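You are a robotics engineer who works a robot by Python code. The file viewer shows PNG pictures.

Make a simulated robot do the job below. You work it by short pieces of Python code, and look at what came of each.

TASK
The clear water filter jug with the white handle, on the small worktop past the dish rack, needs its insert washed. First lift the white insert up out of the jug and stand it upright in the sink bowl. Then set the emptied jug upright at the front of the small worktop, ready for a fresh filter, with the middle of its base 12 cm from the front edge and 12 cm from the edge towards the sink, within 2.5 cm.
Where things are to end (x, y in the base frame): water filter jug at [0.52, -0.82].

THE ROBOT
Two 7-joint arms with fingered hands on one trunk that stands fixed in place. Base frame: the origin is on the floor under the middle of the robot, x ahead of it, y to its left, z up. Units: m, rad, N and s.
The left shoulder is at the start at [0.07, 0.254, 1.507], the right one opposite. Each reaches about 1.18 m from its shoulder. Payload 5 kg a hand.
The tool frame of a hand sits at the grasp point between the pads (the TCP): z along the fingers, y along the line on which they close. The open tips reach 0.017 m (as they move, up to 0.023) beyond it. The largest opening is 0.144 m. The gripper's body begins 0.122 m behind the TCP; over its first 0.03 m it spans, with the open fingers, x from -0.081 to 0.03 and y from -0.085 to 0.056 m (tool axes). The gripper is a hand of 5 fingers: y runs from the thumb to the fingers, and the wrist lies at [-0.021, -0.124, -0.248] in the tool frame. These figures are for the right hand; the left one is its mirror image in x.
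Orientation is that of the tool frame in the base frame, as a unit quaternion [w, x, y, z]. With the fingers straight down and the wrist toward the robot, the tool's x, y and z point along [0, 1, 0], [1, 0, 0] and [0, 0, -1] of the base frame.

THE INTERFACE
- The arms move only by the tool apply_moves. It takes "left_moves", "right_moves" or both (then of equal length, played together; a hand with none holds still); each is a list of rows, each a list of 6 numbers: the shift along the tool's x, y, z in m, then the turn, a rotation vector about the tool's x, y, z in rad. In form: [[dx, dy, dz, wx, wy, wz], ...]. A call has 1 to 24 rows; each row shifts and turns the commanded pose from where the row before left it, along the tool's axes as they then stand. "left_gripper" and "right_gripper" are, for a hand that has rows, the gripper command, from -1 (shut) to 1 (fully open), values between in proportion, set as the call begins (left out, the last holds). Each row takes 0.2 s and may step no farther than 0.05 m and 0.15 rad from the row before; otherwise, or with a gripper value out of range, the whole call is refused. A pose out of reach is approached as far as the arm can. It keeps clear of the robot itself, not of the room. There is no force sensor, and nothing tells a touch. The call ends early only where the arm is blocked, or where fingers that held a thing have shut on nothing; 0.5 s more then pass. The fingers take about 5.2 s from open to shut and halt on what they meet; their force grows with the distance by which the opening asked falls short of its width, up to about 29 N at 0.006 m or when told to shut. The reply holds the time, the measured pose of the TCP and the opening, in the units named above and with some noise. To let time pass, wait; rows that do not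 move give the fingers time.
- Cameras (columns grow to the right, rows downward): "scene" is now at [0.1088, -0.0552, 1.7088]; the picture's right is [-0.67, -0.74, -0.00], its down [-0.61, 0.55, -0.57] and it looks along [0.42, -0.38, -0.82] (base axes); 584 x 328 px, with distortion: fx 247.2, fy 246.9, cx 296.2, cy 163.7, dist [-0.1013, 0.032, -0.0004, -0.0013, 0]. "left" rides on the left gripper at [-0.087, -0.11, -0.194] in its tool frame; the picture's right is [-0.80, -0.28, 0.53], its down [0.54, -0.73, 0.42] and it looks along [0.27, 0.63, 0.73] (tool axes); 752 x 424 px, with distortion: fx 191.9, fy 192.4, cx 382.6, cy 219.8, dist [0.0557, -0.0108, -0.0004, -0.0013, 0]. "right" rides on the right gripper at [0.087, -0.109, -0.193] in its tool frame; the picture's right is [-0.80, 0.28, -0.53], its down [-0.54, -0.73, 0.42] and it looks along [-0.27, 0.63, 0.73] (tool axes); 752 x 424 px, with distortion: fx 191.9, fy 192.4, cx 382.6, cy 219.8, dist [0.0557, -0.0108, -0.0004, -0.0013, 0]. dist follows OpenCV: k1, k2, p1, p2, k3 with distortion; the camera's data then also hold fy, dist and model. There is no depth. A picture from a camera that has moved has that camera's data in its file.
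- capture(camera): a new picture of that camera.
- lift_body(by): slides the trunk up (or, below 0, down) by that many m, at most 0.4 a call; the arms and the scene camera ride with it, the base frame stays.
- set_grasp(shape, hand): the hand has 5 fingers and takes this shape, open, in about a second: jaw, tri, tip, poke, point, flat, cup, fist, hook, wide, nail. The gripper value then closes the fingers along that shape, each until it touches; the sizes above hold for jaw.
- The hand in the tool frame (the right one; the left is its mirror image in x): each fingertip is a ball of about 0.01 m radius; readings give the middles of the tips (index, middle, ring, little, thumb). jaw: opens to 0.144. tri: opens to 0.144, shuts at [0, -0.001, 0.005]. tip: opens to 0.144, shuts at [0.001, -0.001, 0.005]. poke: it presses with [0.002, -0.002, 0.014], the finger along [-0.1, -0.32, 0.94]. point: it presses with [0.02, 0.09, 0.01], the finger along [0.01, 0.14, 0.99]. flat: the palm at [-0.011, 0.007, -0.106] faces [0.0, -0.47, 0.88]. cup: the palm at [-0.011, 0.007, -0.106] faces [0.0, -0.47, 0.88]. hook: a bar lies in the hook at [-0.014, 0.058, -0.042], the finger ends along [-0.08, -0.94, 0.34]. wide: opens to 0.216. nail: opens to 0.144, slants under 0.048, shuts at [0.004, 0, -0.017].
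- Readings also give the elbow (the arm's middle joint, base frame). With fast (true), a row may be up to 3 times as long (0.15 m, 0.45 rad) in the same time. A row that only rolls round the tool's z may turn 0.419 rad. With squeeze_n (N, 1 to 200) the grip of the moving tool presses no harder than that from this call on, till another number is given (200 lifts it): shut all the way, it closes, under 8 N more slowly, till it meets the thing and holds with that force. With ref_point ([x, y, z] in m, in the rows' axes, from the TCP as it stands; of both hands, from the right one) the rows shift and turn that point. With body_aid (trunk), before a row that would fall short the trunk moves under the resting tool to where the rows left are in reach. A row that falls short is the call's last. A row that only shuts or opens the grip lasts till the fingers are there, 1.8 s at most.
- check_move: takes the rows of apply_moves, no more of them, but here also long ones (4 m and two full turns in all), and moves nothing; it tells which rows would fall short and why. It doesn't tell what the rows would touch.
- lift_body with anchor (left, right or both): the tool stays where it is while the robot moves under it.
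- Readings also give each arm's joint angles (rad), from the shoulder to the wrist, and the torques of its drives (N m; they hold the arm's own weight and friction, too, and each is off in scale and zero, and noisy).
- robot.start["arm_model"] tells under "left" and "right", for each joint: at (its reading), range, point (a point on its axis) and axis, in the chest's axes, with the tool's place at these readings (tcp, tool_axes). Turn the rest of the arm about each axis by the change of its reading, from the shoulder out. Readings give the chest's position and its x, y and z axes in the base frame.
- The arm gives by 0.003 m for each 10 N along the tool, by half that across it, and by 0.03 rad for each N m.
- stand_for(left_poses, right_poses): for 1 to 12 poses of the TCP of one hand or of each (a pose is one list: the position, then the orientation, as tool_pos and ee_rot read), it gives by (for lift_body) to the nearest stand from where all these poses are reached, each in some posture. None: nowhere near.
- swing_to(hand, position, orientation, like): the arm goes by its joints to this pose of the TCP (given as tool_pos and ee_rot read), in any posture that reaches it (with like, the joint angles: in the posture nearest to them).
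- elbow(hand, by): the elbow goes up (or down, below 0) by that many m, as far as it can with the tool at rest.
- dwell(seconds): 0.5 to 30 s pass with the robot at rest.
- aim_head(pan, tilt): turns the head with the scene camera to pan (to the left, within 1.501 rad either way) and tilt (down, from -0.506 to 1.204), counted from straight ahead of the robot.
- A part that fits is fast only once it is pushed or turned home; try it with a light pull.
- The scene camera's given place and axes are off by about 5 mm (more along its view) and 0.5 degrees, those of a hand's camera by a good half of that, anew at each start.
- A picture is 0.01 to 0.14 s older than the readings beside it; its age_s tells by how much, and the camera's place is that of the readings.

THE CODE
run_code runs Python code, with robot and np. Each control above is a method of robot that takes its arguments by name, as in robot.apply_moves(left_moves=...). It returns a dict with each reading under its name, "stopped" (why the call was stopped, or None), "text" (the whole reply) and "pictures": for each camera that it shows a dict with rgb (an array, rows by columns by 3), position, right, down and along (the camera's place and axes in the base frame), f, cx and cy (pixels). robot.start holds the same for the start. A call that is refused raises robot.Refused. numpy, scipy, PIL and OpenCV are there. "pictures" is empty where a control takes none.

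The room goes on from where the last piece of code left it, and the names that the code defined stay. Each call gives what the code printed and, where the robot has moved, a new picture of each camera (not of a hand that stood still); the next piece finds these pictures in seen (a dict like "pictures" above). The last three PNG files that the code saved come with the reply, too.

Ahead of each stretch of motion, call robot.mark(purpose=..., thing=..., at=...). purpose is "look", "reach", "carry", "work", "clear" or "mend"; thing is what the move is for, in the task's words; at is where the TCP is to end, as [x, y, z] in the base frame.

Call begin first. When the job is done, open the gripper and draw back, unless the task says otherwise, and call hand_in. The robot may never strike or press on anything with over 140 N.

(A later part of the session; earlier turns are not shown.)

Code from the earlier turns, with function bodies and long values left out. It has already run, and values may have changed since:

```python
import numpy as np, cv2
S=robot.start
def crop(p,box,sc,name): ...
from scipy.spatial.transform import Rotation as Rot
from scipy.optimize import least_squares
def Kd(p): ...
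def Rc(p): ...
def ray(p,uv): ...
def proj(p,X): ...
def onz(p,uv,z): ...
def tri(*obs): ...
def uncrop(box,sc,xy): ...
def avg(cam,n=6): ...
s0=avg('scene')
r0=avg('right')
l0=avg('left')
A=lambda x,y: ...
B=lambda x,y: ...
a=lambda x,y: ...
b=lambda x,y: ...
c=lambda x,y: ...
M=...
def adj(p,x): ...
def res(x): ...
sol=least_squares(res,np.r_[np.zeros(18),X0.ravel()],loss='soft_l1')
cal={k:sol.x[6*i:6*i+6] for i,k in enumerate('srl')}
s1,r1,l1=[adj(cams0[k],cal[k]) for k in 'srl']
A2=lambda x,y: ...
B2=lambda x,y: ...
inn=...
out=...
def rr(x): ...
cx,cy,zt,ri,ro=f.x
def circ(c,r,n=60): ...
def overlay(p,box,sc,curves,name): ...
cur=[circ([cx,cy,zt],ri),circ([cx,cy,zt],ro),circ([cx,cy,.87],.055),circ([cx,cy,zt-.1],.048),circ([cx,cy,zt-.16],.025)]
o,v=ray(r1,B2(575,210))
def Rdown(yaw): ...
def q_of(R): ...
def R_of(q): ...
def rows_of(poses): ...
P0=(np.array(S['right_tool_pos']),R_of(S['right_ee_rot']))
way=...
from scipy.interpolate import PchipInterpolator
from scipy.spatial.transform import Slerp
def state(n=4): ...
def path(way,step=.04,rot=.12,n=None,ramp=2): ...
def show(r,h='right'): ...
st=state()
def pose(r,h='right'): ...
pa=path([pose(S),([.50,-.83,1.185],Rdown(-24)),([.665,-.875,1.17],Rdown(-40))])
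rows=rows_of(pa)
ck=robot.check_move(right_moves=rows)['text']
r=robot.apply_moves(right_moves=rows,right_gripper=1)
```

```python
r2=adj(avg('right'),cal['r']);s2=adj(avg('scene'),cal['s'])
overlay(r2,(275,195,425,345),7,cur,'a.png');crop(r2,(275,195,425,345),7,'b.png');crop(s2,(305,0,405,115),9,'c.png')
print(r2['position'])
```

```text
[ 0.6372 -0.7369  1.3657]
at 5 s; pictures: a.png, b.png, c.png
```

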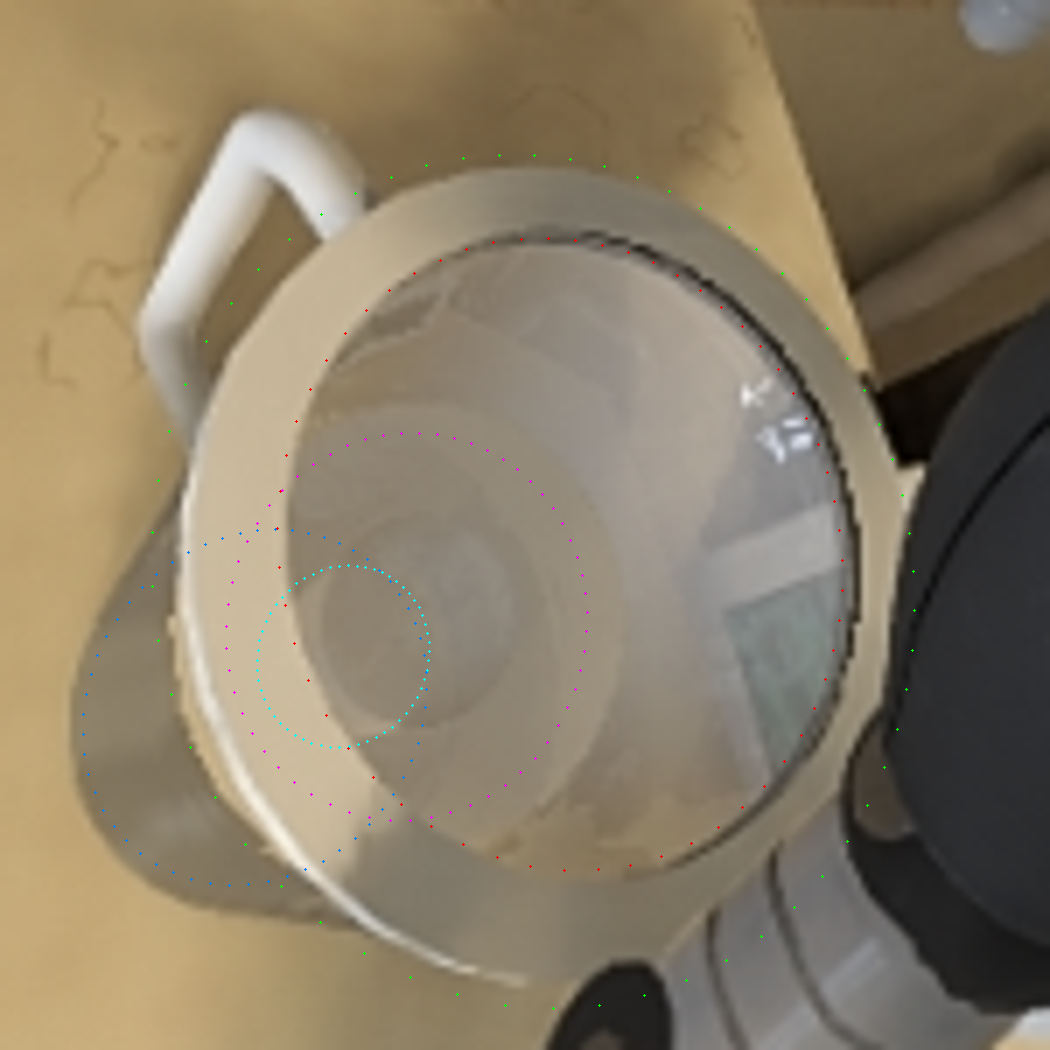

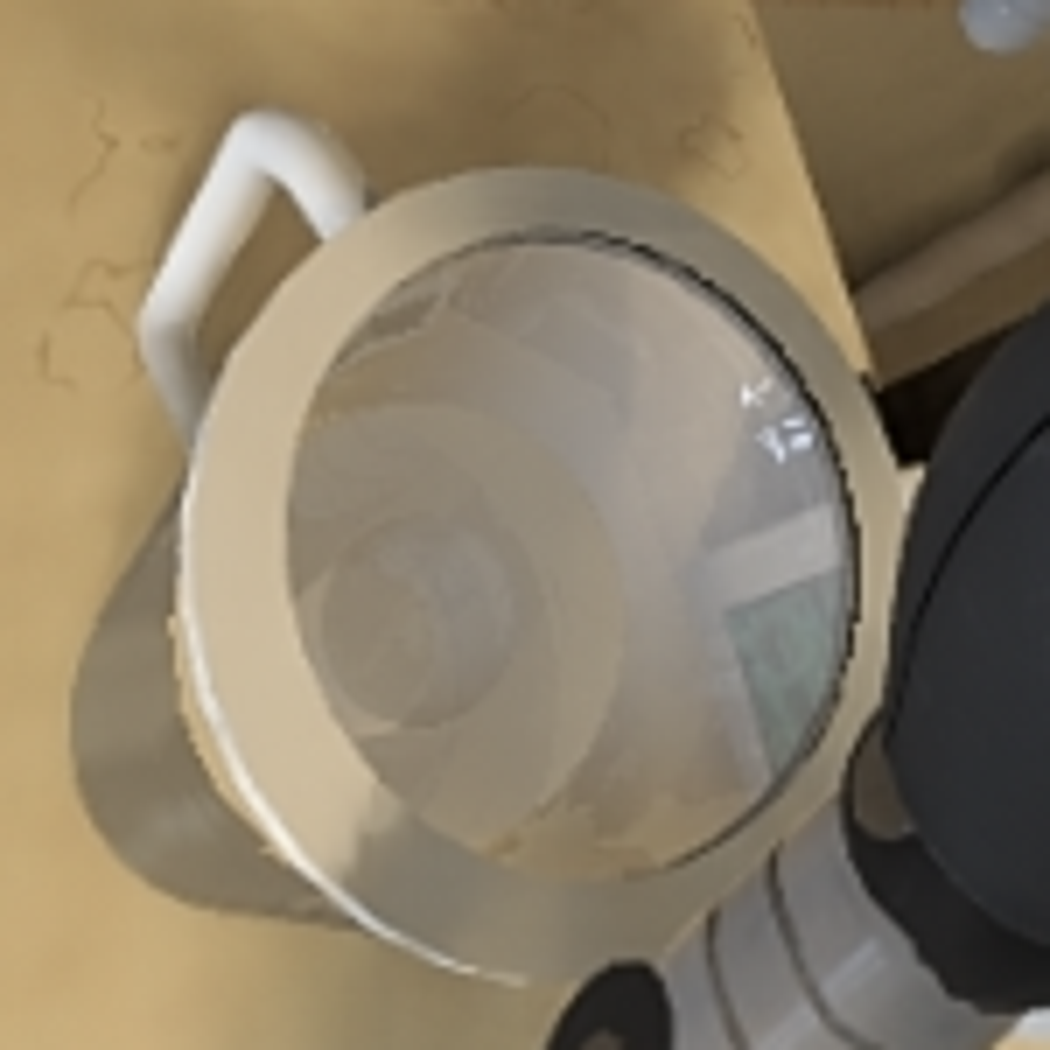

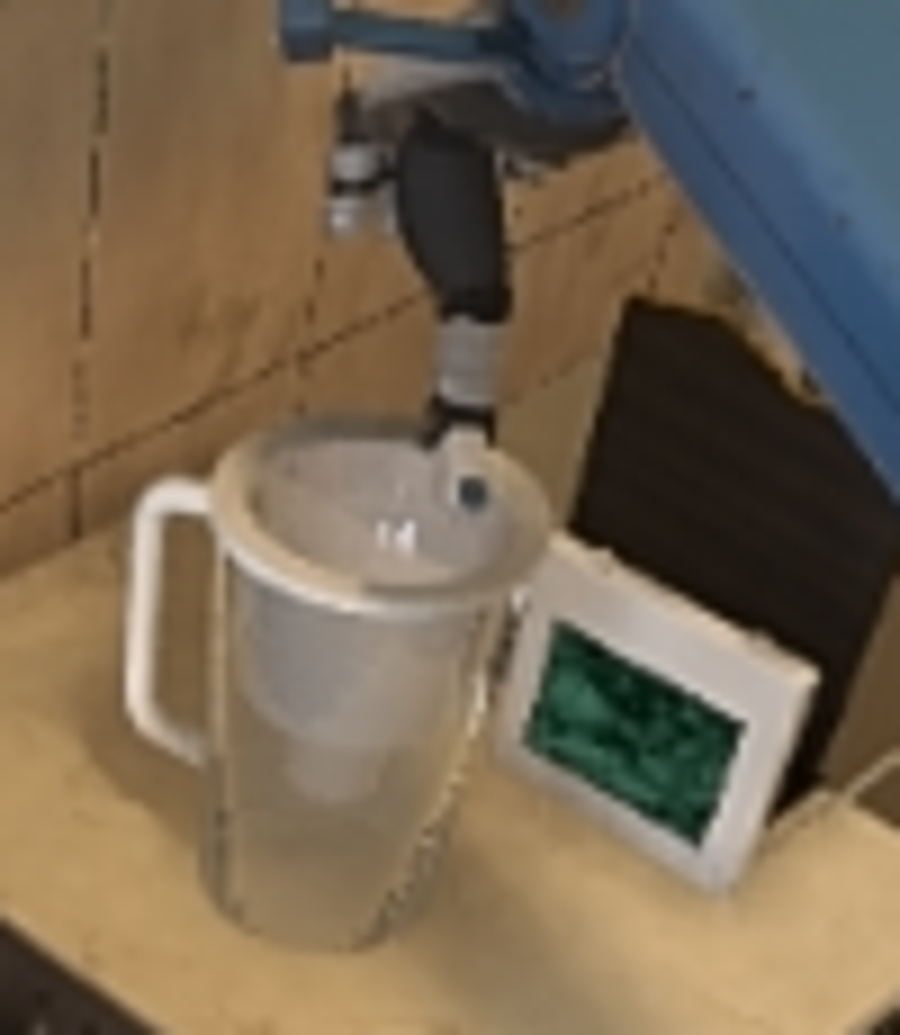

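```python
C2=lambda x,y:uncrop((275,195),7,(x,y)); D2=lambda x,y:uncrop((305,0),9,(x,y))
def cdist(p,C,uvs):
    U=proj(p,C);out=[]
    for uv in uvs:
        d=np.linalg.norm(U[:-1]-uv,axis=1);i=d.argmin()
        t=U[i+1]-U[i-1 if i else -2];t/=np.linalg.norm(t);e=np.array(uv)-U[i];out.append(t[0]*e[1]-t[1]*e[0])
    return out
obs=[(r2,'in',[C2(*q) for q in [(287,520),(300,420),(345,338),(420,266),(490,238),(560,229),(640,243),(720,290),(790,365),(840,460),(860,580),(848,680),(800,775),(740,838),(660,872),(580,880),(500,860),(420,818),(350,745),(305,640)]]),
(r2,'ot',[C2(*q) for q in [(235,345),(300,265),(400,195),(470,172),(540,166),(620,178),(700,212),(780,280),(850,370),(192,520),(200,650),(245,780),(300,858),(380,924),(470,965)]]),
(r2,'ob',[C2(*q) for q in [(178,560),(184,650),(208,730),(250,810),(300,872),(380,935)]]),
(s1,'in',[A2(*q) for q in inn['s']]),(r1,'in',[B2(*q) for q in inn['r']]),
(s1,'ot',[A2(*q) for q in out['s']+[(260,322),(340,366),(440,390)]]),(r1,'ot',[B2(*q) for q in out['r'][1:]+[(487,220),(508,295),(560,393)]]),
(s1,'ob',[A2(*q) for q in [(250,335),(330,382),(440,407),(520,405)]]),(r1,'ob',[B2(*q) for q in [(467,230),(485,300),(515,360),(545,407)]]),
]
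def rr(x):
    Cs={'in':circ([x[0],x[1],x[2]],x[3],361),'ot':circ([x[0],x[1],x[4]],x[5],361),'ob':circ([x[0],x[1],x[6]],x[5],361)}
    return np.concatenate([cdist(p,Cs[k],u) for p,k,u in obs])
f=least_squares(rr,[.67,-.879,1.11,.064,1.11,.081,1.103],diff_step=1e-4);print(f.x,np.std(f.fun),np.round(f.fun,1))
cx,cy=f.x[:2]
cur=[circ([cx,cy,f.x[2]],f.x[3]),circ([cx,cy,f.x[4]],f.x[5]),circ([cx,cy,.87],.06),circ([cx,cy,1.01],.055),circ([cx,cy,.955],.025),circ([cx,cy,1.1],.074)]
overlay(s1,(310,35,380,115),12,cur,'a.png');overlay(r1,(375,125,475,225),9,cur,'b.png');overlay(r2,(275,195,425,345),7,cur,'c.png')
print('wall pts',tri((r1,b(1038,550)),(r2,(260.5,160))),tri((r1,b(953,535)),(r2,(209.5,171))))
```

```text
[ 0.669  -0.8814  1.112   0.0658  1.1117  0.0819  1.1037] 0.4458572436573991 [-0.5  0.2 -0.1  0.2 -0.   0.2  0.3 -0.2 -0.4 -0.1  0.   0.5  0.4  0.9  0.3  0.1 -0.4 -0.1 -0.  -0.8  0.4 -0.3 -0.2 -0.   0.1  0.2  0.1 -0.6 -0.5 -0.6 -0.3
  0.3  0.3 -0.1 -0.5 -0.3  0.1  0.  -0.1 -0.1 -0.1  0.3 -0.2 -0.6 -0.8 -1.3 -0.7 -0.  -0.3 -0.4 -0.1  0.6  0.8  0.3  0.2 -0.2 -0.5  0.4 -0.1  0.7  0.5  0.7
  0.7 -0.  -0.3  0.5  0.2  0.1  1.2  0.9  1.   0.2 -0.4  0.1  0.2  0.7  0.5  0.1 -0.2 -0.4  0.2  0.1 -0.   0.1]
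wall pts (array([ 0.9942, -0.7964,  0.93  ]), [0.0034, 0.0034]) (array([ 0.9845, -0.7077,  0.882 ]), [0.0015, 0.0015])
at 5 s; pictures: a.png, b.png, c.png
```

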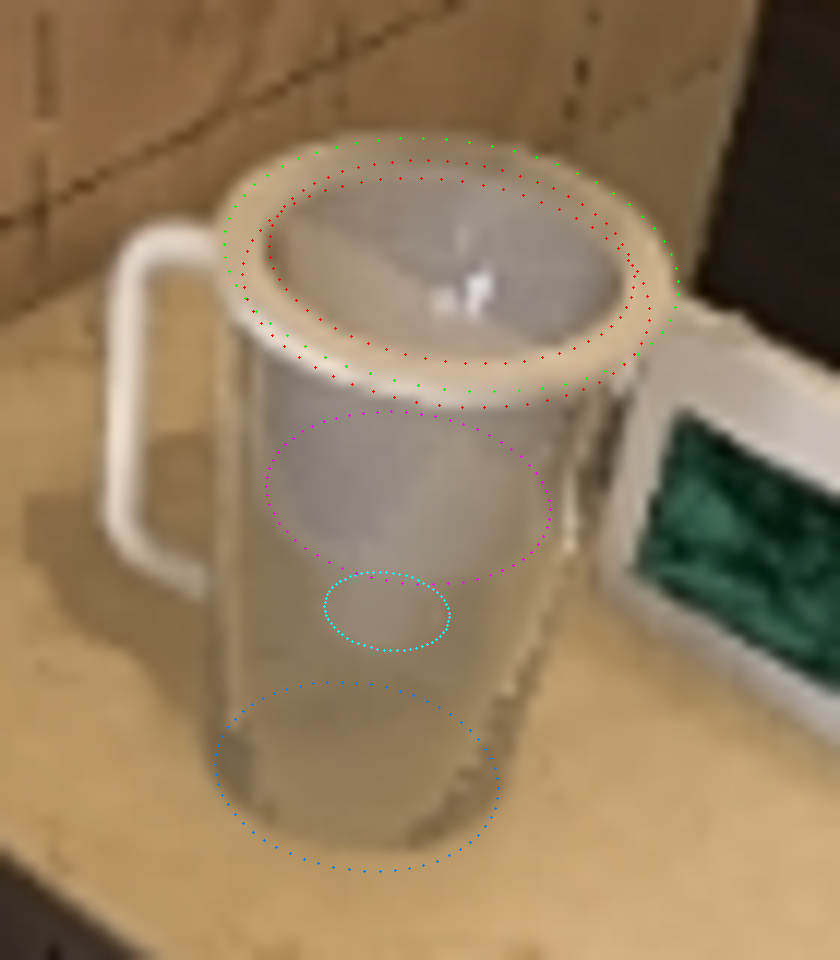

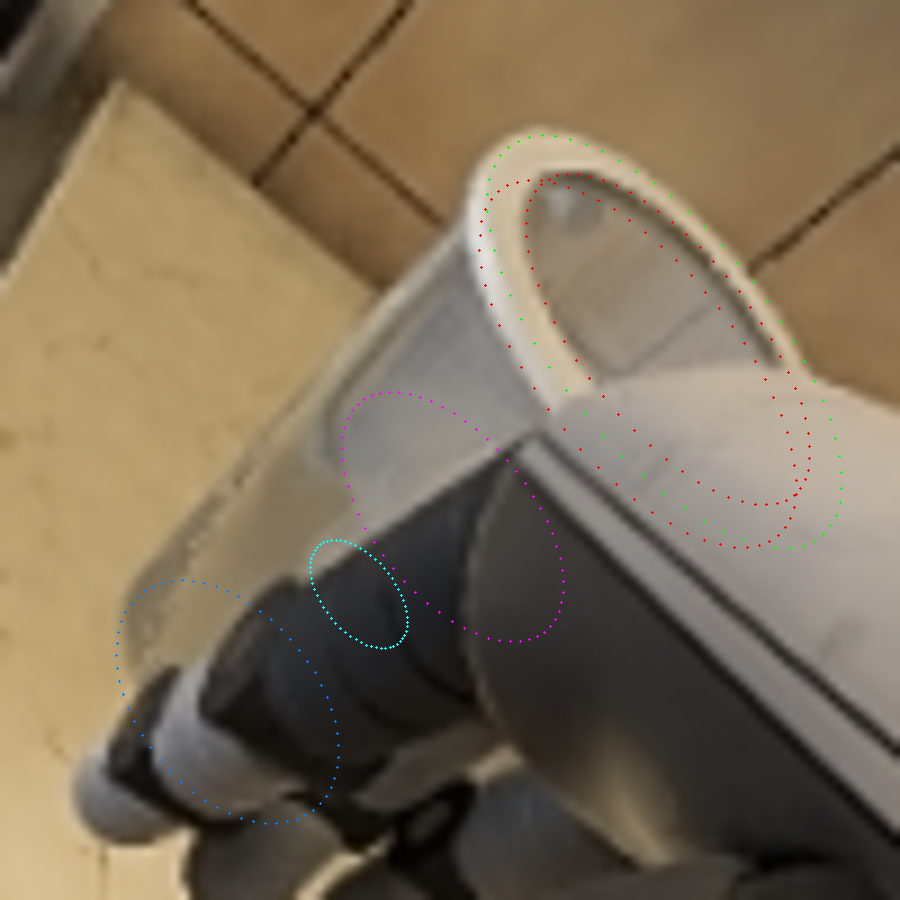

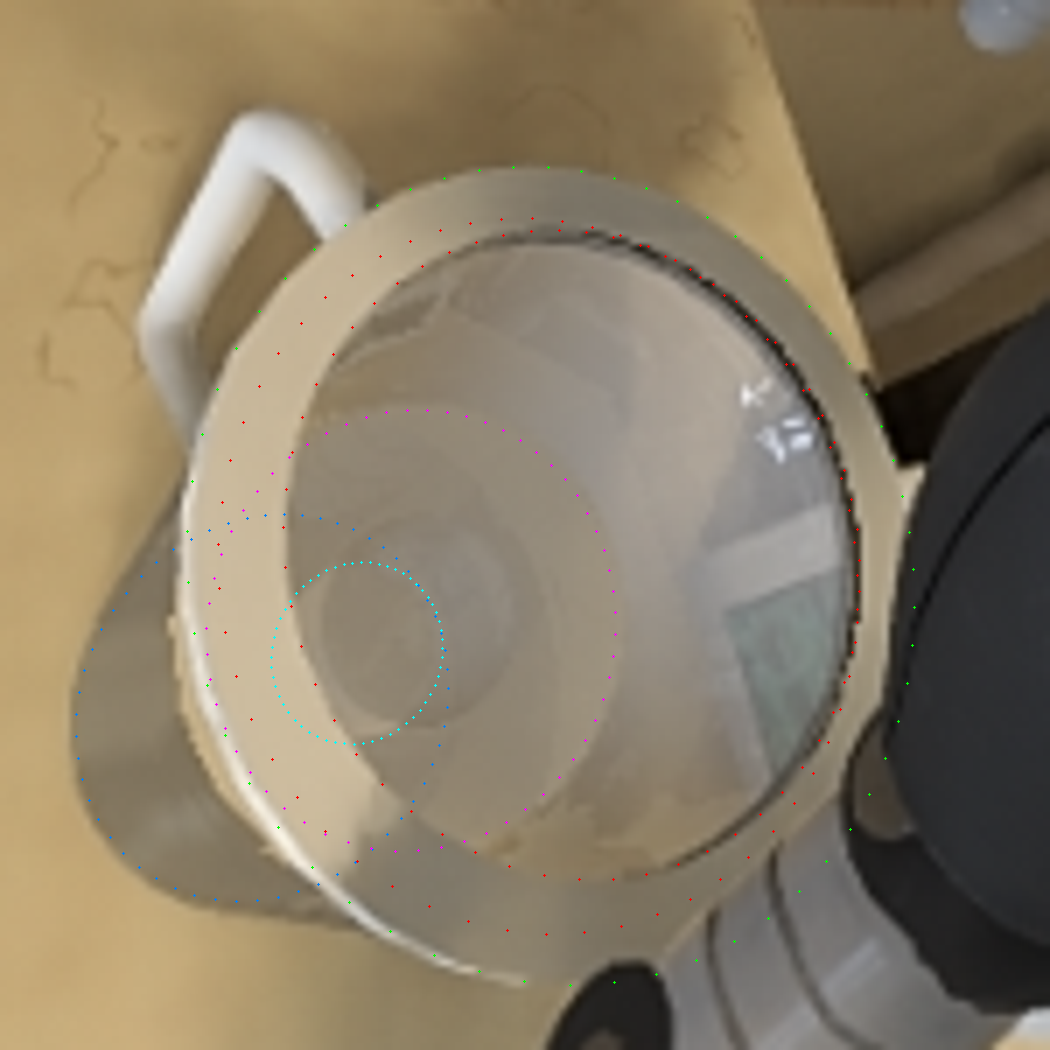

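```python
crop(r2,(170,130,450,424),4,'a.png');crop(r1,(320,120,440,270),8,'b.png')
Pt,Rt=pose(r)
tips=Pt+Rt.apply(r['right_fingertips'])
overlay(r2,(250,0,560,424),3,[tips],'c.png')
print(proj(s2,tips), (proj(s2,tips)-[305,0]+.5)*9-.5)
```

```text
[[343.3904  23.6858]
 [349.1492  23.9808]
 [354.5358  22.7257]
 [361.9728  17.9302]
 [356.5285  54.441 ]] [[349.5135 217.1725]
 [401.3425 219.8273]
 [449.822  208.5316]
 [516.7552 165.3719]
 [467.7562 493.9688]]
at 5 s; pictures: a.png, b.png, c.png
```

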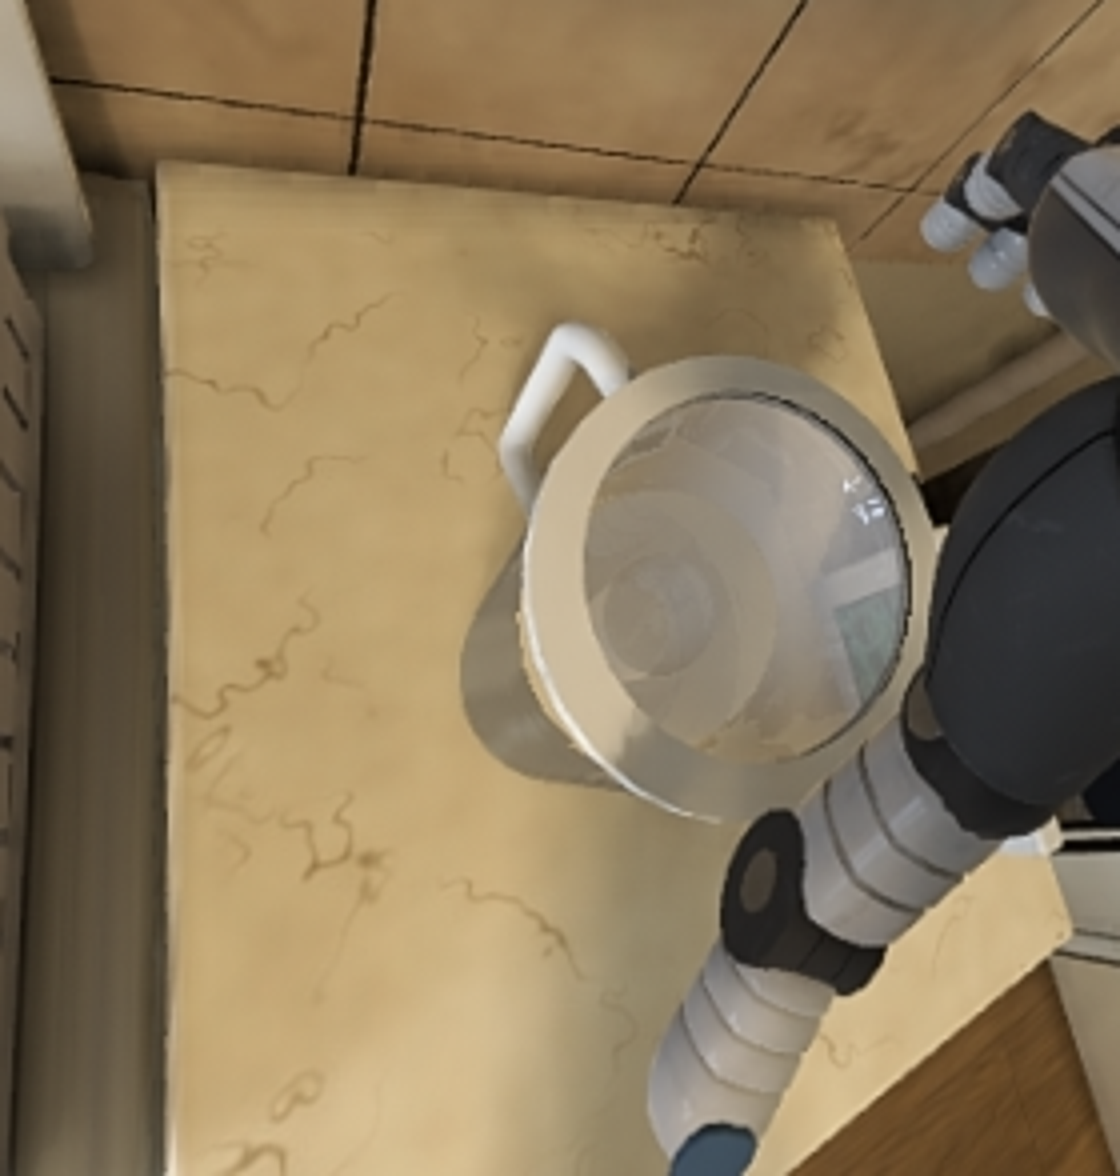

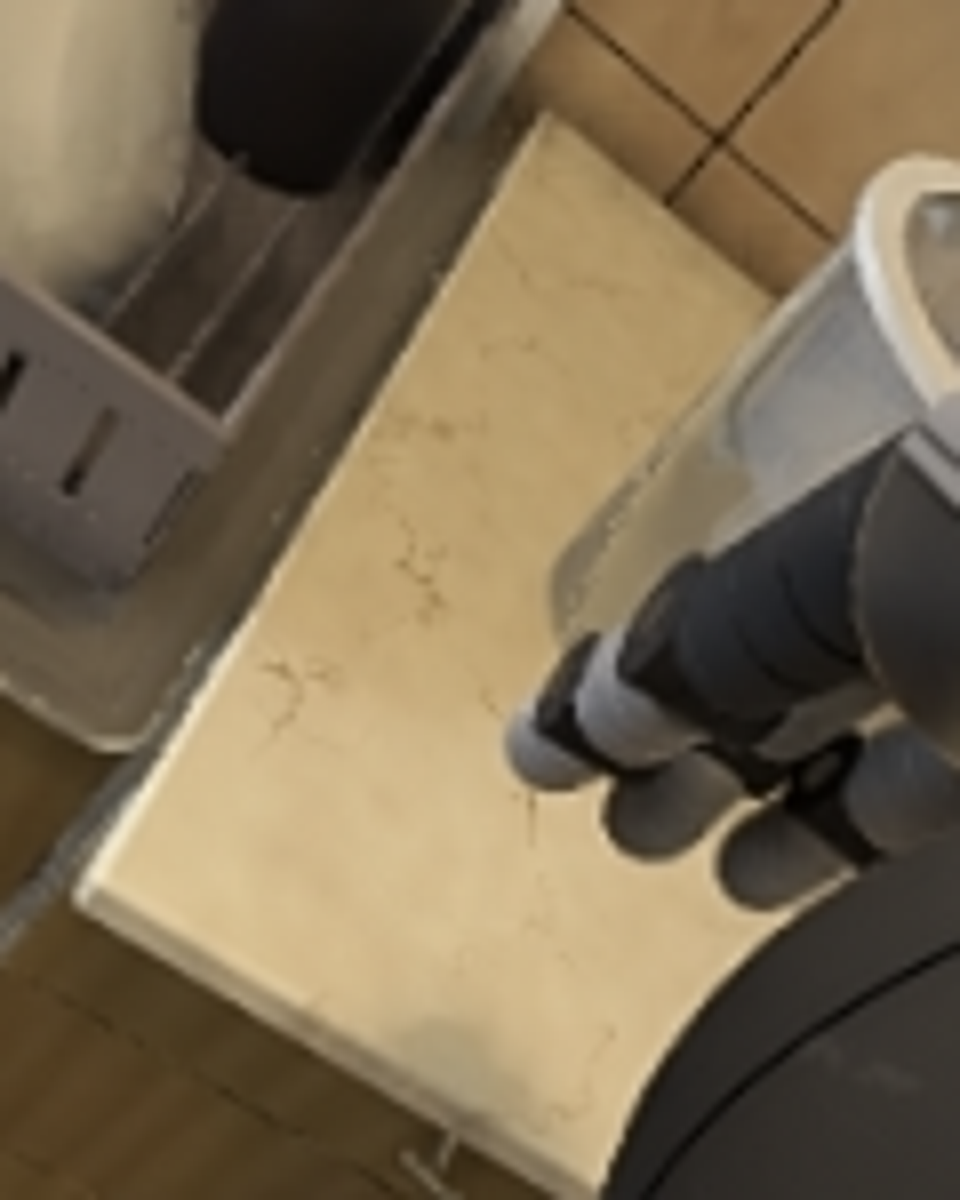

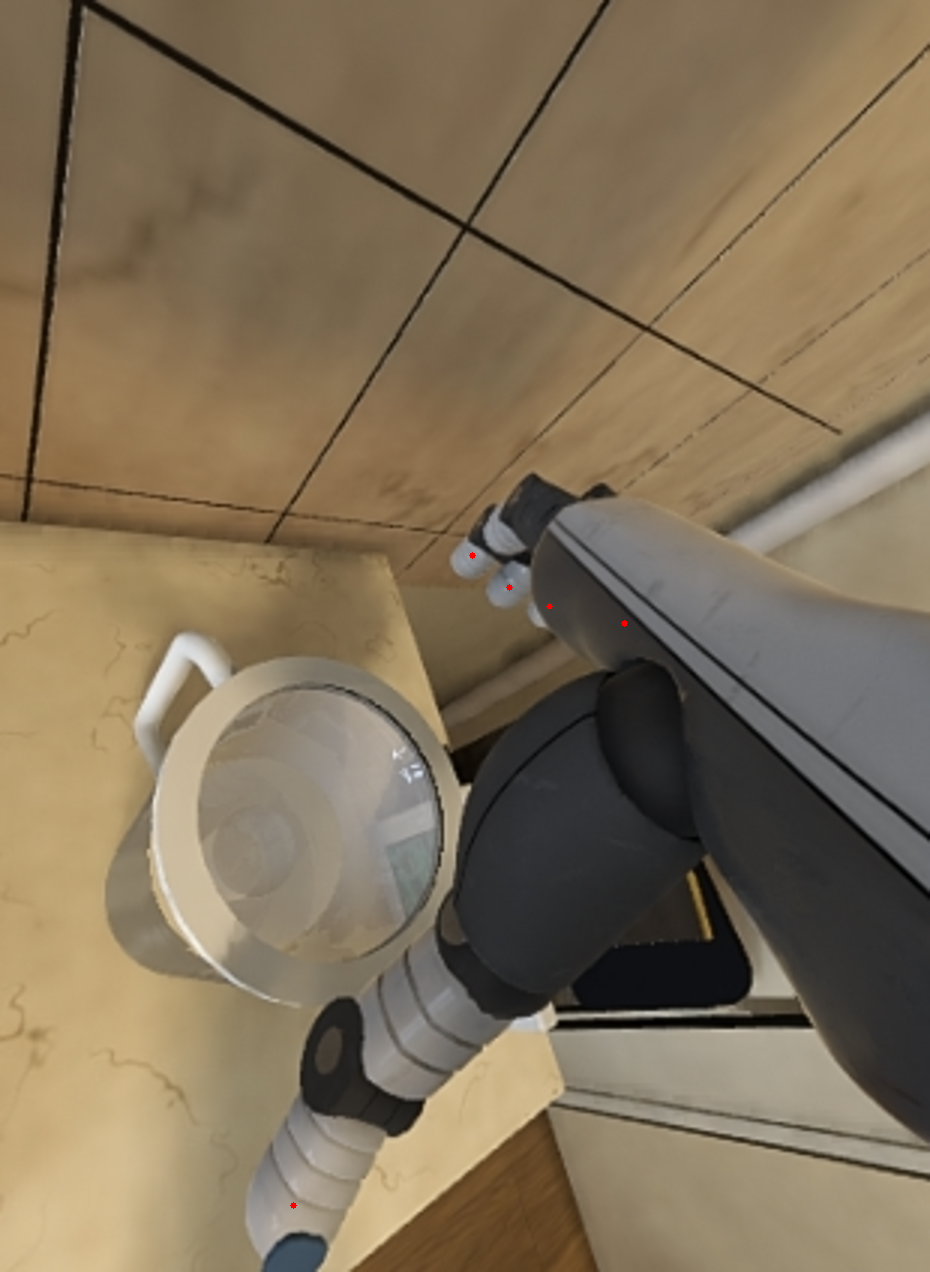

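```python
E=lambda x,y:uncrop((170,130),4,(x,y)); F=lambda x,y:uncrop((320,120),8,(x,y)); G=lambda x,y:uncrop((250,0),3,(x,y))
r2raw=avg('right',8);s2raw=avg('scene',8)
M2={k:dict(v) for k,v in M.items() if k not in('crack','wcorner')}
M2['wcorner']={'s':a(1012,888),'r':F(84,880)}
M2['t3'].update(r=F(719,141),q=E(358,119));M2['t2']['q']=G(78,0)
M2['t4']={'s':a(742,317),'q':E(697,165)}
M2['t5']={'r':(541.5,152.5),'q':G(467,227)}
M2['wb']={'r':F(546,112),'q':E(157,161)}
M2['wk1']={'r':F(443,430),'q':E(268,666)}
M2['wk2']={'r':F(436,602),'q':E(370,858)}
M2['wk3']={'r':F(409,567),'q':E(314,866)}
M2['wk4']={'r':F(530,802),'q':E(543,926)}
M2['wR']={'s':a(1355,598),'q':E(1072,934)}
cams={'s':s0,'r':r0,'l':l0,'q':r2raw,'t':s2raw}
names=list(M2)
X0=np.array([tri(*[(adj(cams[k],cal[{'q':'r'}.get(k,k)]),uv) for k,uv in M2[n].items()])[0] for n in names])
okey=['q','q','q','s','r','s','r','s','r']
def cs_of(x):
    return {'s':adj(s0,x[:6]),'t':adj(s2raw,x[:6]),'r':adj(r0,x[6:12]),'l':adj(l0,x[12:18]),'q':adj(r2raw,x[6:12]+x[18:24])}
def res(x):
    cs=cs_of(x);y=x[24:31];X=x[31:].reshape(-1,3);rs=[]
    for n,P in zip(names,X):
        for k,uv in M2[n].items(): rs+=list((proj(cs[k],P)[0]-uv)/0.5)
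    sg=np.array([.004,.004,.007,.007,.007,.007]+[.0025]*3+[.004]*3+[.0025]*3+[.004]*3+[.0005]*3+[.001]*3)
    rs+=list(x[:24]/sg)
    ix=[i for i,t in enumerate(names) if t[0]=='t'];rs+=list((X[ix,0]-X[ix,0].mean())/.002)
    ix=[i for i,t in enumerate(names) if t[0]=='w'];rs+=list((X[ix,2]-X[ix,2].mean())/.001)
    Cs={'in':circ(y[:3],y[3],361),'ot':circ([y[0],y[1],y[4]],y[5],361),'ob':circ([y[0],y[1],y[6]],y[5],361)}
    for kk,(p,k,u) in zip(okey,obs): rs+=list(np.array(cdist(cs[kk],Cs[k],u))/.7)
    rs+=list((proj(cs['q'],tips[0])[0]-E(947,228))/1.5)+list((proj(cs['q'],tips[1])[0]-E(995,265))/1.5)
    rs+=list((proj(cs['t'],tips[0])[0]-D2(345,220))/.7)+list((proj(cs['t'],tips[4])[0]-D2(467,492))/.7)
    return np.array(rs)
sol2=least_squares(res,np.r_[sol.x[:18],np.zeros(6),f.x,X0.ravel()],loss='soft_l1',max_nfev=15)
print(sol2.x[:24].reshape(4,6),sol2.x[24:31],np.std(sol2.fun))
for n,P in zip(names,sol2.x[31:].reshape(-1,3)): print(n,P)
```

```text
[[ 0.0034 -0.0001  0.0011 -0.008   0.0086  0.0041]
 [ 0.0004 -0.0029  0.0006 -0.0046  0.0004  0.0066]
 [-0.0007 -0.0006 -0.0009 -0.0028 -0.001  -0.0024]
 [ 0.0002 -0.0002 -0.      0.0001  0.0007  0.0008]] [ 0.6707 -0.8825  1.1096  0.0664  1.1094  0.0828  1.1018] 7.207349592571002
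rackFLt [ 0.5324 -0.4075  0.963 ]
rackFLb [ 0.535  -0.4095  0.8541]
rackFRt [ 0.5318 -0.6598  0.9585]
mug [ 0.6343 -0.4726  0.9591]
glass [ 0.7366 -0.468   0.966 ]
drain [ 0.7324 -0.1095  0.7081]
sl1 [ 0.9942 -0.5286  1.1906]
sl2 [ 0.9898 -0.529   1.1657]
sl4 [ 0.9856 -0.6081  1.1673]
t1 [ 1.0062 -0.5793  1.2258]
t2 [ 1.0069 -0.8025  1.2251]
t3 [ 1.0066 -0.7995  0.9202]
t0 [ 1.0092 -0.3551  0.927 ]
h1 [ 0.4601 -0.3438  0.8029]
h2 [ 0.4592 -0.4509  0.8016]
wcorner [ 0.4017 -0.7016  0.8753]
t4 [ 0.9988 -1.0188  0.9238]
t5 [ 1.1105 -1.2576  1.2338]
wb [ 0.9952 -0.7081  0.8752]
wk1 [ 0.7073 -0.7399  0.8755]
wk2 [ 0.6104 -0.773   0.8755]
wk3 [ 0.6161 -0.7526  0.8757]
wk4 [ 0.5509 -0.8419  0.8752]
wR [ 0.4001 -1.1739  0.8755]
at 5 s; pictures: none, as the robot has not moved
```

```python
cal={'s':sol2.x[:6],'r':sol2.x[6:12],'l':sol2.x[12:18]}
cs=cs_of(sol2.x);s1,r1,l1,r2,s2=[cs[k] for k in 'srlqt']
T=lambda X:Rt.inv().apply(X-Pt)
for n,u,v in [('thumb IP',E(808,935),D2(466,412)),('thumb MCP',E(950,790),D2(472,312)),('thumb tip',E(712,1100),D2(467,488)),('idx DIP',E(974,200),D2(352,186)),('idx PIP',E(1010,165),D2(356,135))]:
    X,e=tri((r2,u),(s2,v));print(n,T(X),e)
crop(s0,(390,50,510,135),9,'a.png');crop(l0,(260,150,440,370),5,'b.png');crop(r2,(380,140,480,240),9,'c.png')
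```

```text
thumb IP [ 0.001  -0.096  -0.0447] [0.0012, 0.0012]
thumb MCP [-0.0006 -0.0728 -0.0754] [0.001, 0.001]
thumb tip [ 0.0012 -0.1205 -0.0253] [0.0003, 0.0003]
idx DIP [ 0.0088  0.1208 -0.0376] [0.0002, 0.0002]
idx PIP [ 0.0162  0.0992 -0.0706] [0.0006, 0.0006]
at 5 s; pictures: a.png, b.png, c.png
```

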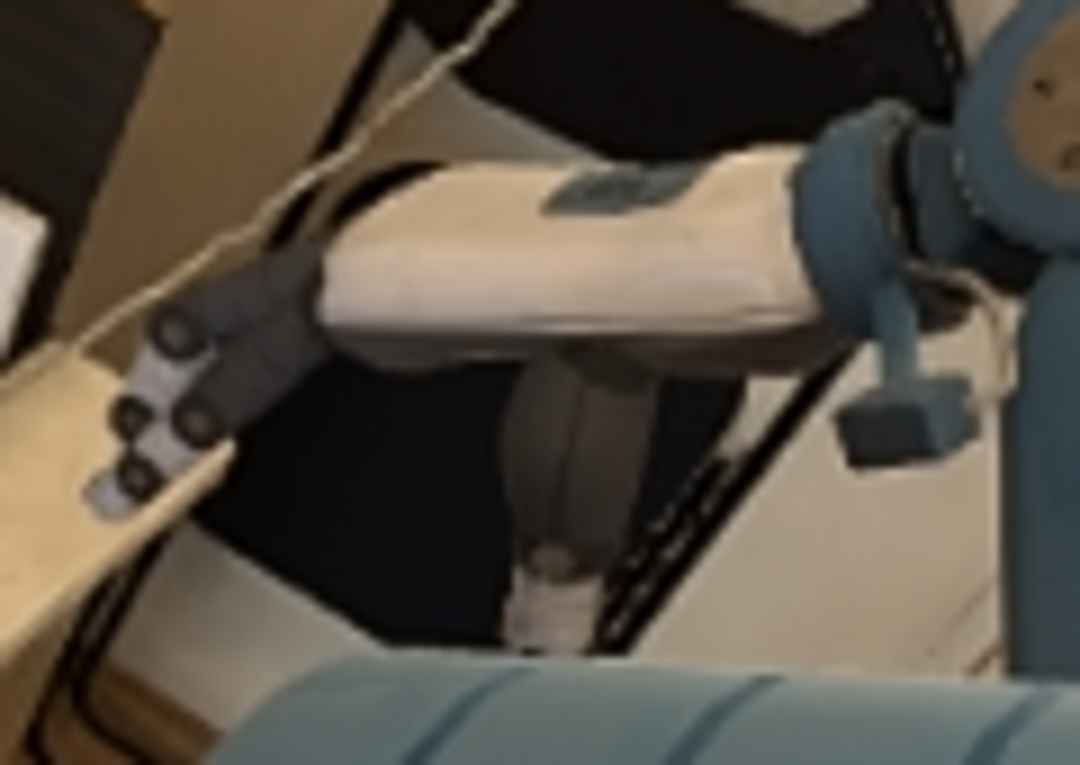

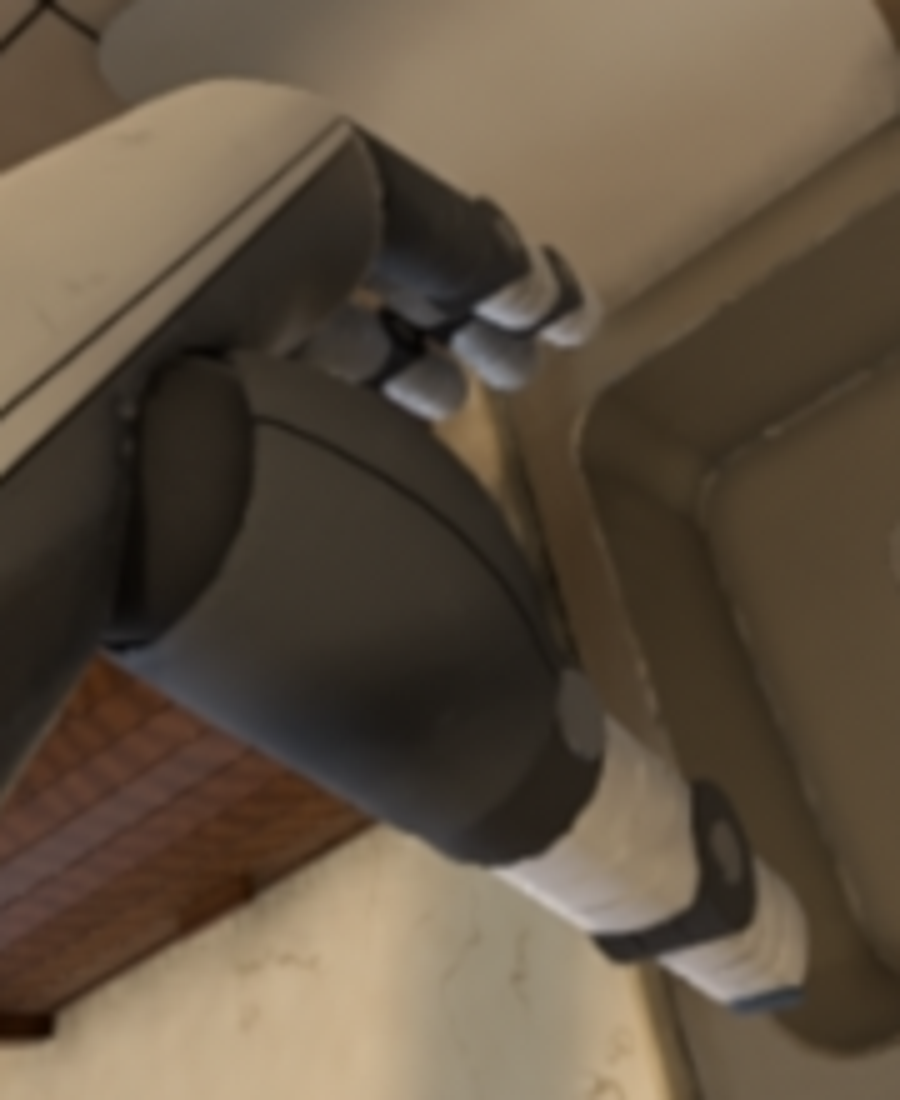

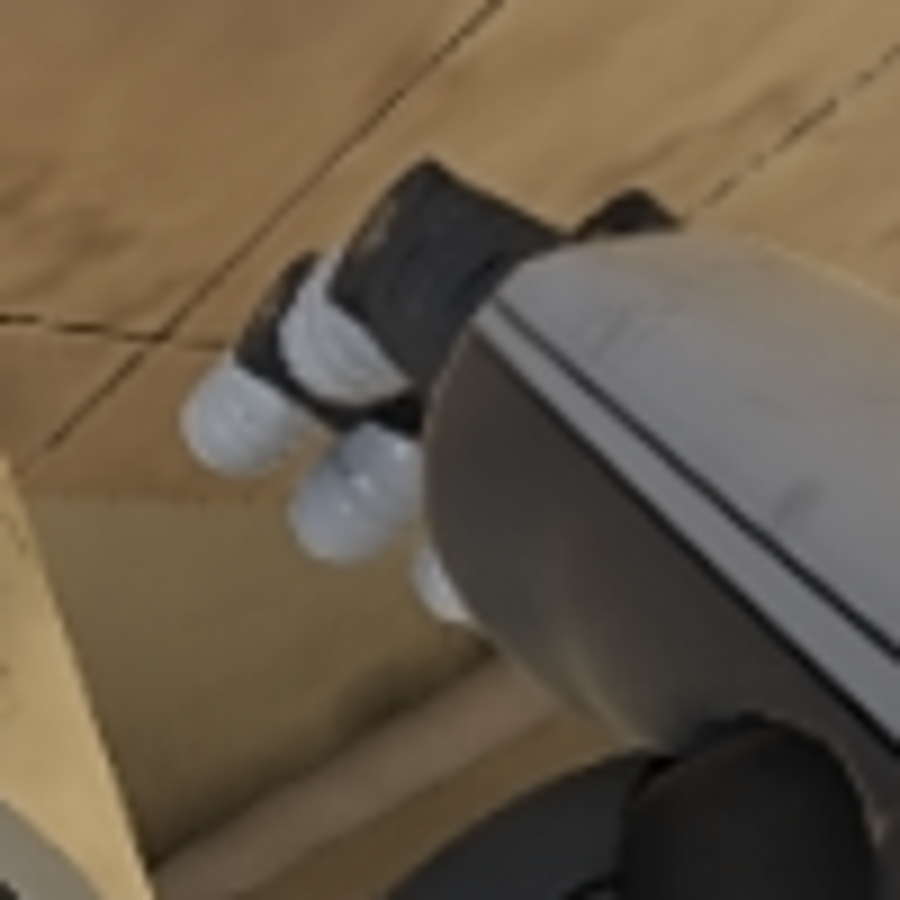

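```python
Rg=Rdown(-40);Cf=np.array([.6705,-.882,1.11])
Pg=Cf+Rg.apply([.004,-.005,0]);Pg[2]=1.092
cmd=pa[-1]
print(cmd[0],Pt)
pa=path([(Pt,Rt),(Pg+[0,0,.04],Rg),(Pg,Rg)],step=.025)
robot.mark(purpose='reach',thing='white insert',at=Pg.tolist())
r=robot.apply_moves(right_moves=rows_of(pa),right_gripper=0.8);show(r);print(Pg)
def tipsw(r,h='right'):
    P,R=pose(r,h);return P+R.apply(r[h+'_fingertips'])
tw=tipsw(r);print(tw,np.hypot(*(tw[:,:2]-Cf[:2]).T))
r3=adj(avg('right'),cal['r']);s3=adj(avg('scene'),cal['s'])
cur=[circ(Cf,.0664),circ(Cf,.0828)]
overlay(r3,(270,150,480,400),5,cur+[tw],'a.png');crop(s3,(305,0,405,115),9,'c.png')
```

```text
[ 0.665 -0.875  1.17 ] [ 0.6651 -0.8737  1.1739]
stopped None t 6.7
tool_pos [0.6687, -0.8751, 1.0895]
ee_rot [0.0, 0.906, 0.424, -0.001]
grip_width 0.1944
fingertips [[0.0086, 0.1064, -0.0138], [-0.016, 0.1063, -0.0125], [-0.0396, 0.1077, -0.018], [-0.0634, 0.1044, -0.0461], [0.0006, -0.1095, -0.014]]
joint angles [0.211, 1.0, 0.18, 1.328, 0.661, -1.187, 0.408]
joint torques [34.37, 48.95, 13.7, 17.15, -1.71, 3.0, 0.19]
elbow [0.157, -0.6534, 1.2679]
chest [0.0052, -0.006, 1.5056]
[ 0.6692 -0.8757  1.092 ]
[[ 0.7559 -0.9367  1.1032]
 [ 0.7401 -0.9555  1.1019]
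 [ 0.7261 -0.9745  1.1075]
 [ 0.7083 -0.9906  1.1356]
 [ 0.585  -0.8045  1.1036]] [0.1014 0.1012 0.1079 0.115  0.1154]
at 7 s; pictures: scene, right, a.png, c.png
```

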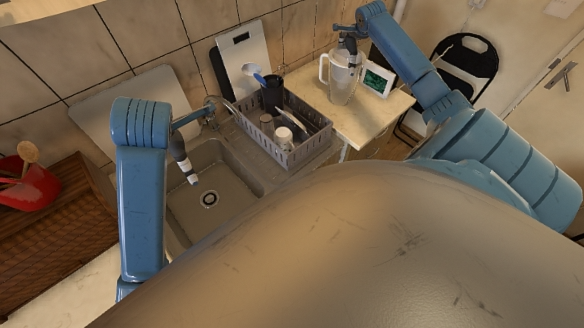

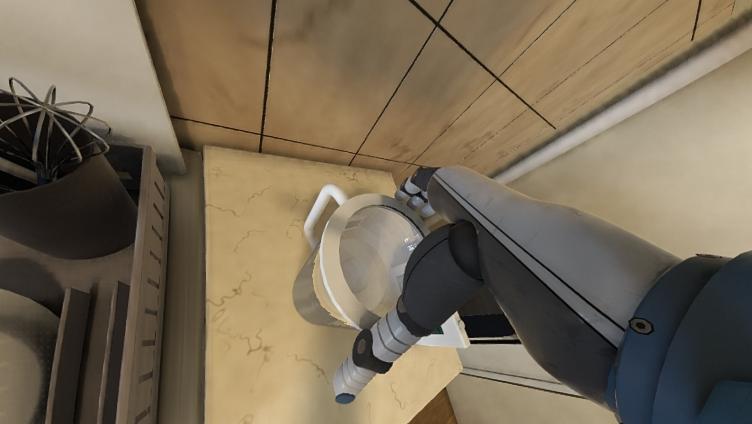

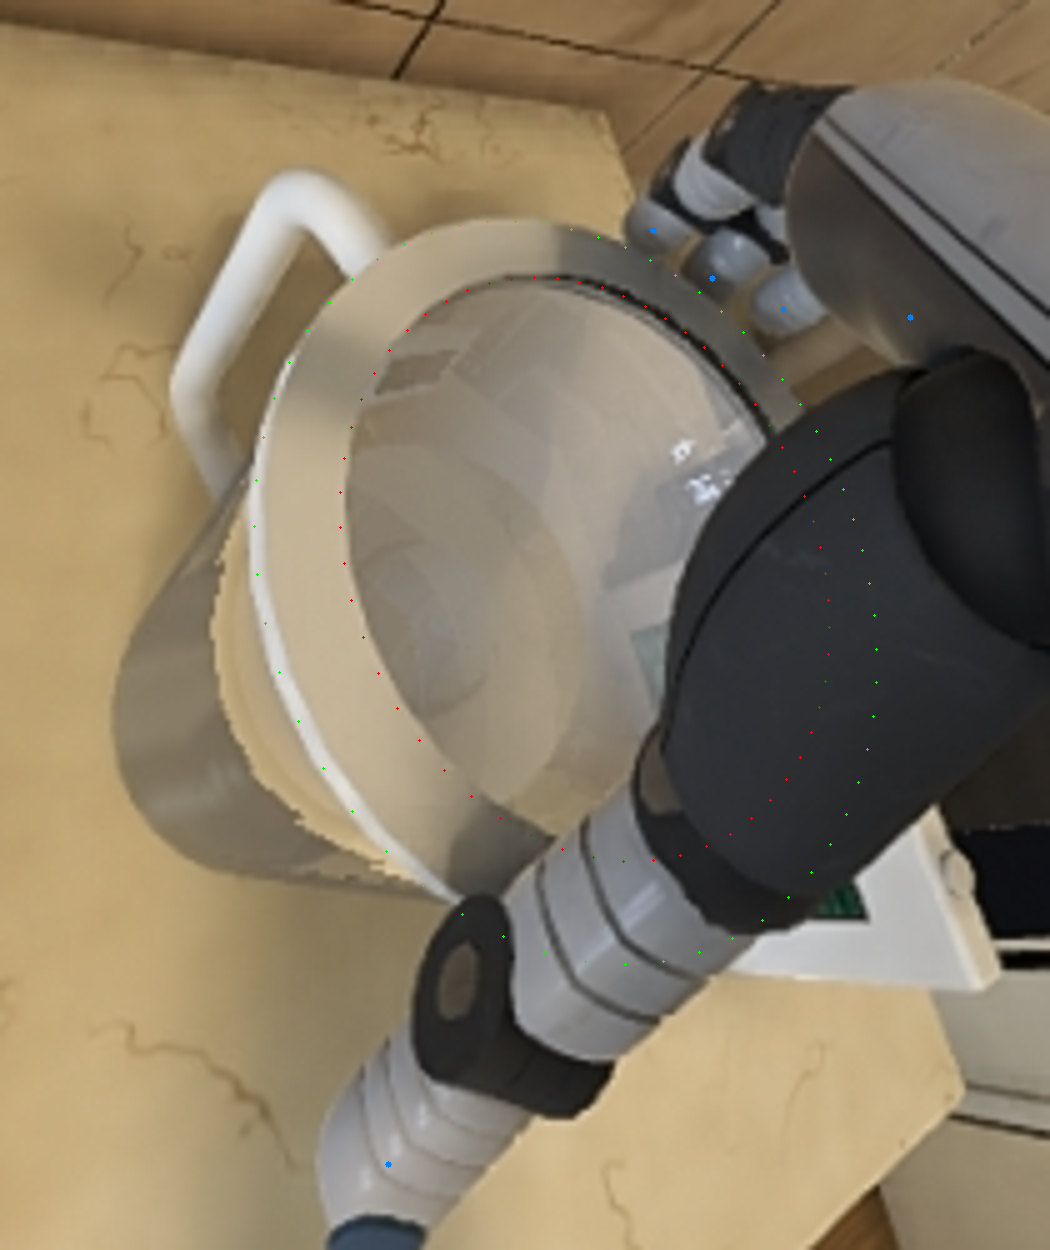

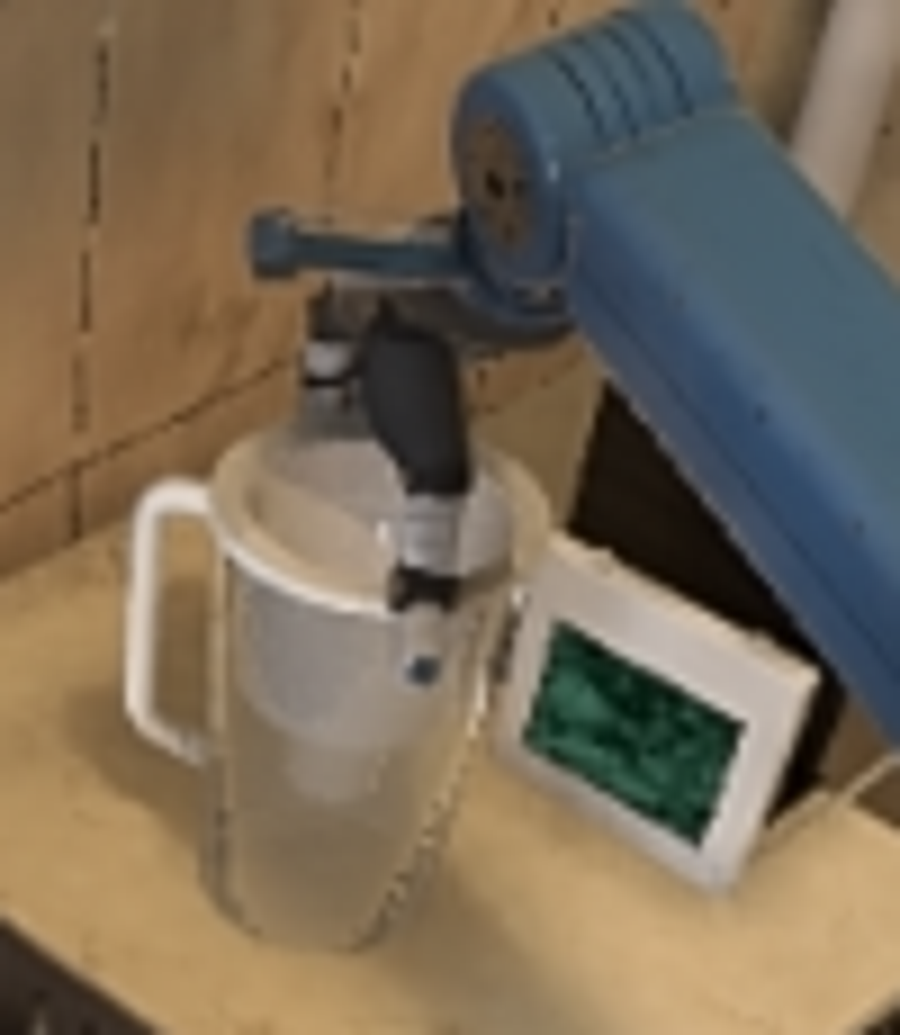

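```python
def adv(c,rows):
    P,R=np.array(c[0],float),c[1]
    for w in rows: P=P+R.apply(w[:3]);R=R*Rot.from_rotvec(w[3:])
    return (P,R)
cmd=adv(cmd,rows_of(pa))
rows=[[0,0,-.002,0,0,0],[0]*6,[0]*6,[0]*6,[0]*6]
r=robot.apply_moves(right_moves=rows,right_gripper=-1,squeeze_n=10);show(r);cmd=adv(cmd,rows);print(r['text'][:300])
tw=tipsw(r);print(tw,np.hypot(*(tw[:,:2]-Cf[:2]).T))
r4=adj(avg('right'),cal['r']);s4=adj(avg('scene'),cal['s'])
overlay(r4,(270,150,480,400),5,cur+[tw],'a.png');crop(s4,(305,0,405,115),9,'c.png')
```

```text
stopped None t 8.1
tool_pos [0.6683, -0.8743, 1.0926]
ee_rot [0.0, 0.906, 0.424, 0.0]
grip_width 0.1663
fingertips [[0.0083, 0.0958, -0.0046], [-0.0162, 0.0886, 0.0027], [-0.0384, 0.089, -0.003], [-0.0612, 0.0847, -0.0292], [0.0, -0.0941, -0.0047]]
joint angles [0.211, 1.002, 0.182, 1.333, 0.661, -1.189, 0.41]
joint torques [33.61, 47.85, 13.68, 16.17, -1.5, 2.69, 0.08]
elbow [0.1534, -0.6537, 1.2705]
chest [0.0052, -0.0061, 1.5056]
time_s: 8.1
left_tool_pos: [0.5962, -0.086, 1.1712]
left_ee_rot: [-0.001, 0.707, 0.707, 0.0]
left_grip_width: 0.1434
left_shape: jaw
left_fingertips: [[-0.0091, 0.0814, 0.0048], [0.0159, 0.0821, 0.0057], [0.0396, 0.0836, 0.0006], [0.0612, 0.0798, -0.0259], [-0.0001, -0.0841, 0.0023]]
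left_joint angl
[[ 0.7472 -0.9293  1.0972]
 [ 0.7259 -0.9435  1.0899]
 [ 0.712  -0.9608  1.0956]
 [ 0.6941 -0.9756  1.1218]
 [ 0.596  -0.814   1.0973]] [0.0901 0.0828 0.0891 0.0965 0.1008]
at 8 s; pictures: scene, right, a.png, c.png
```

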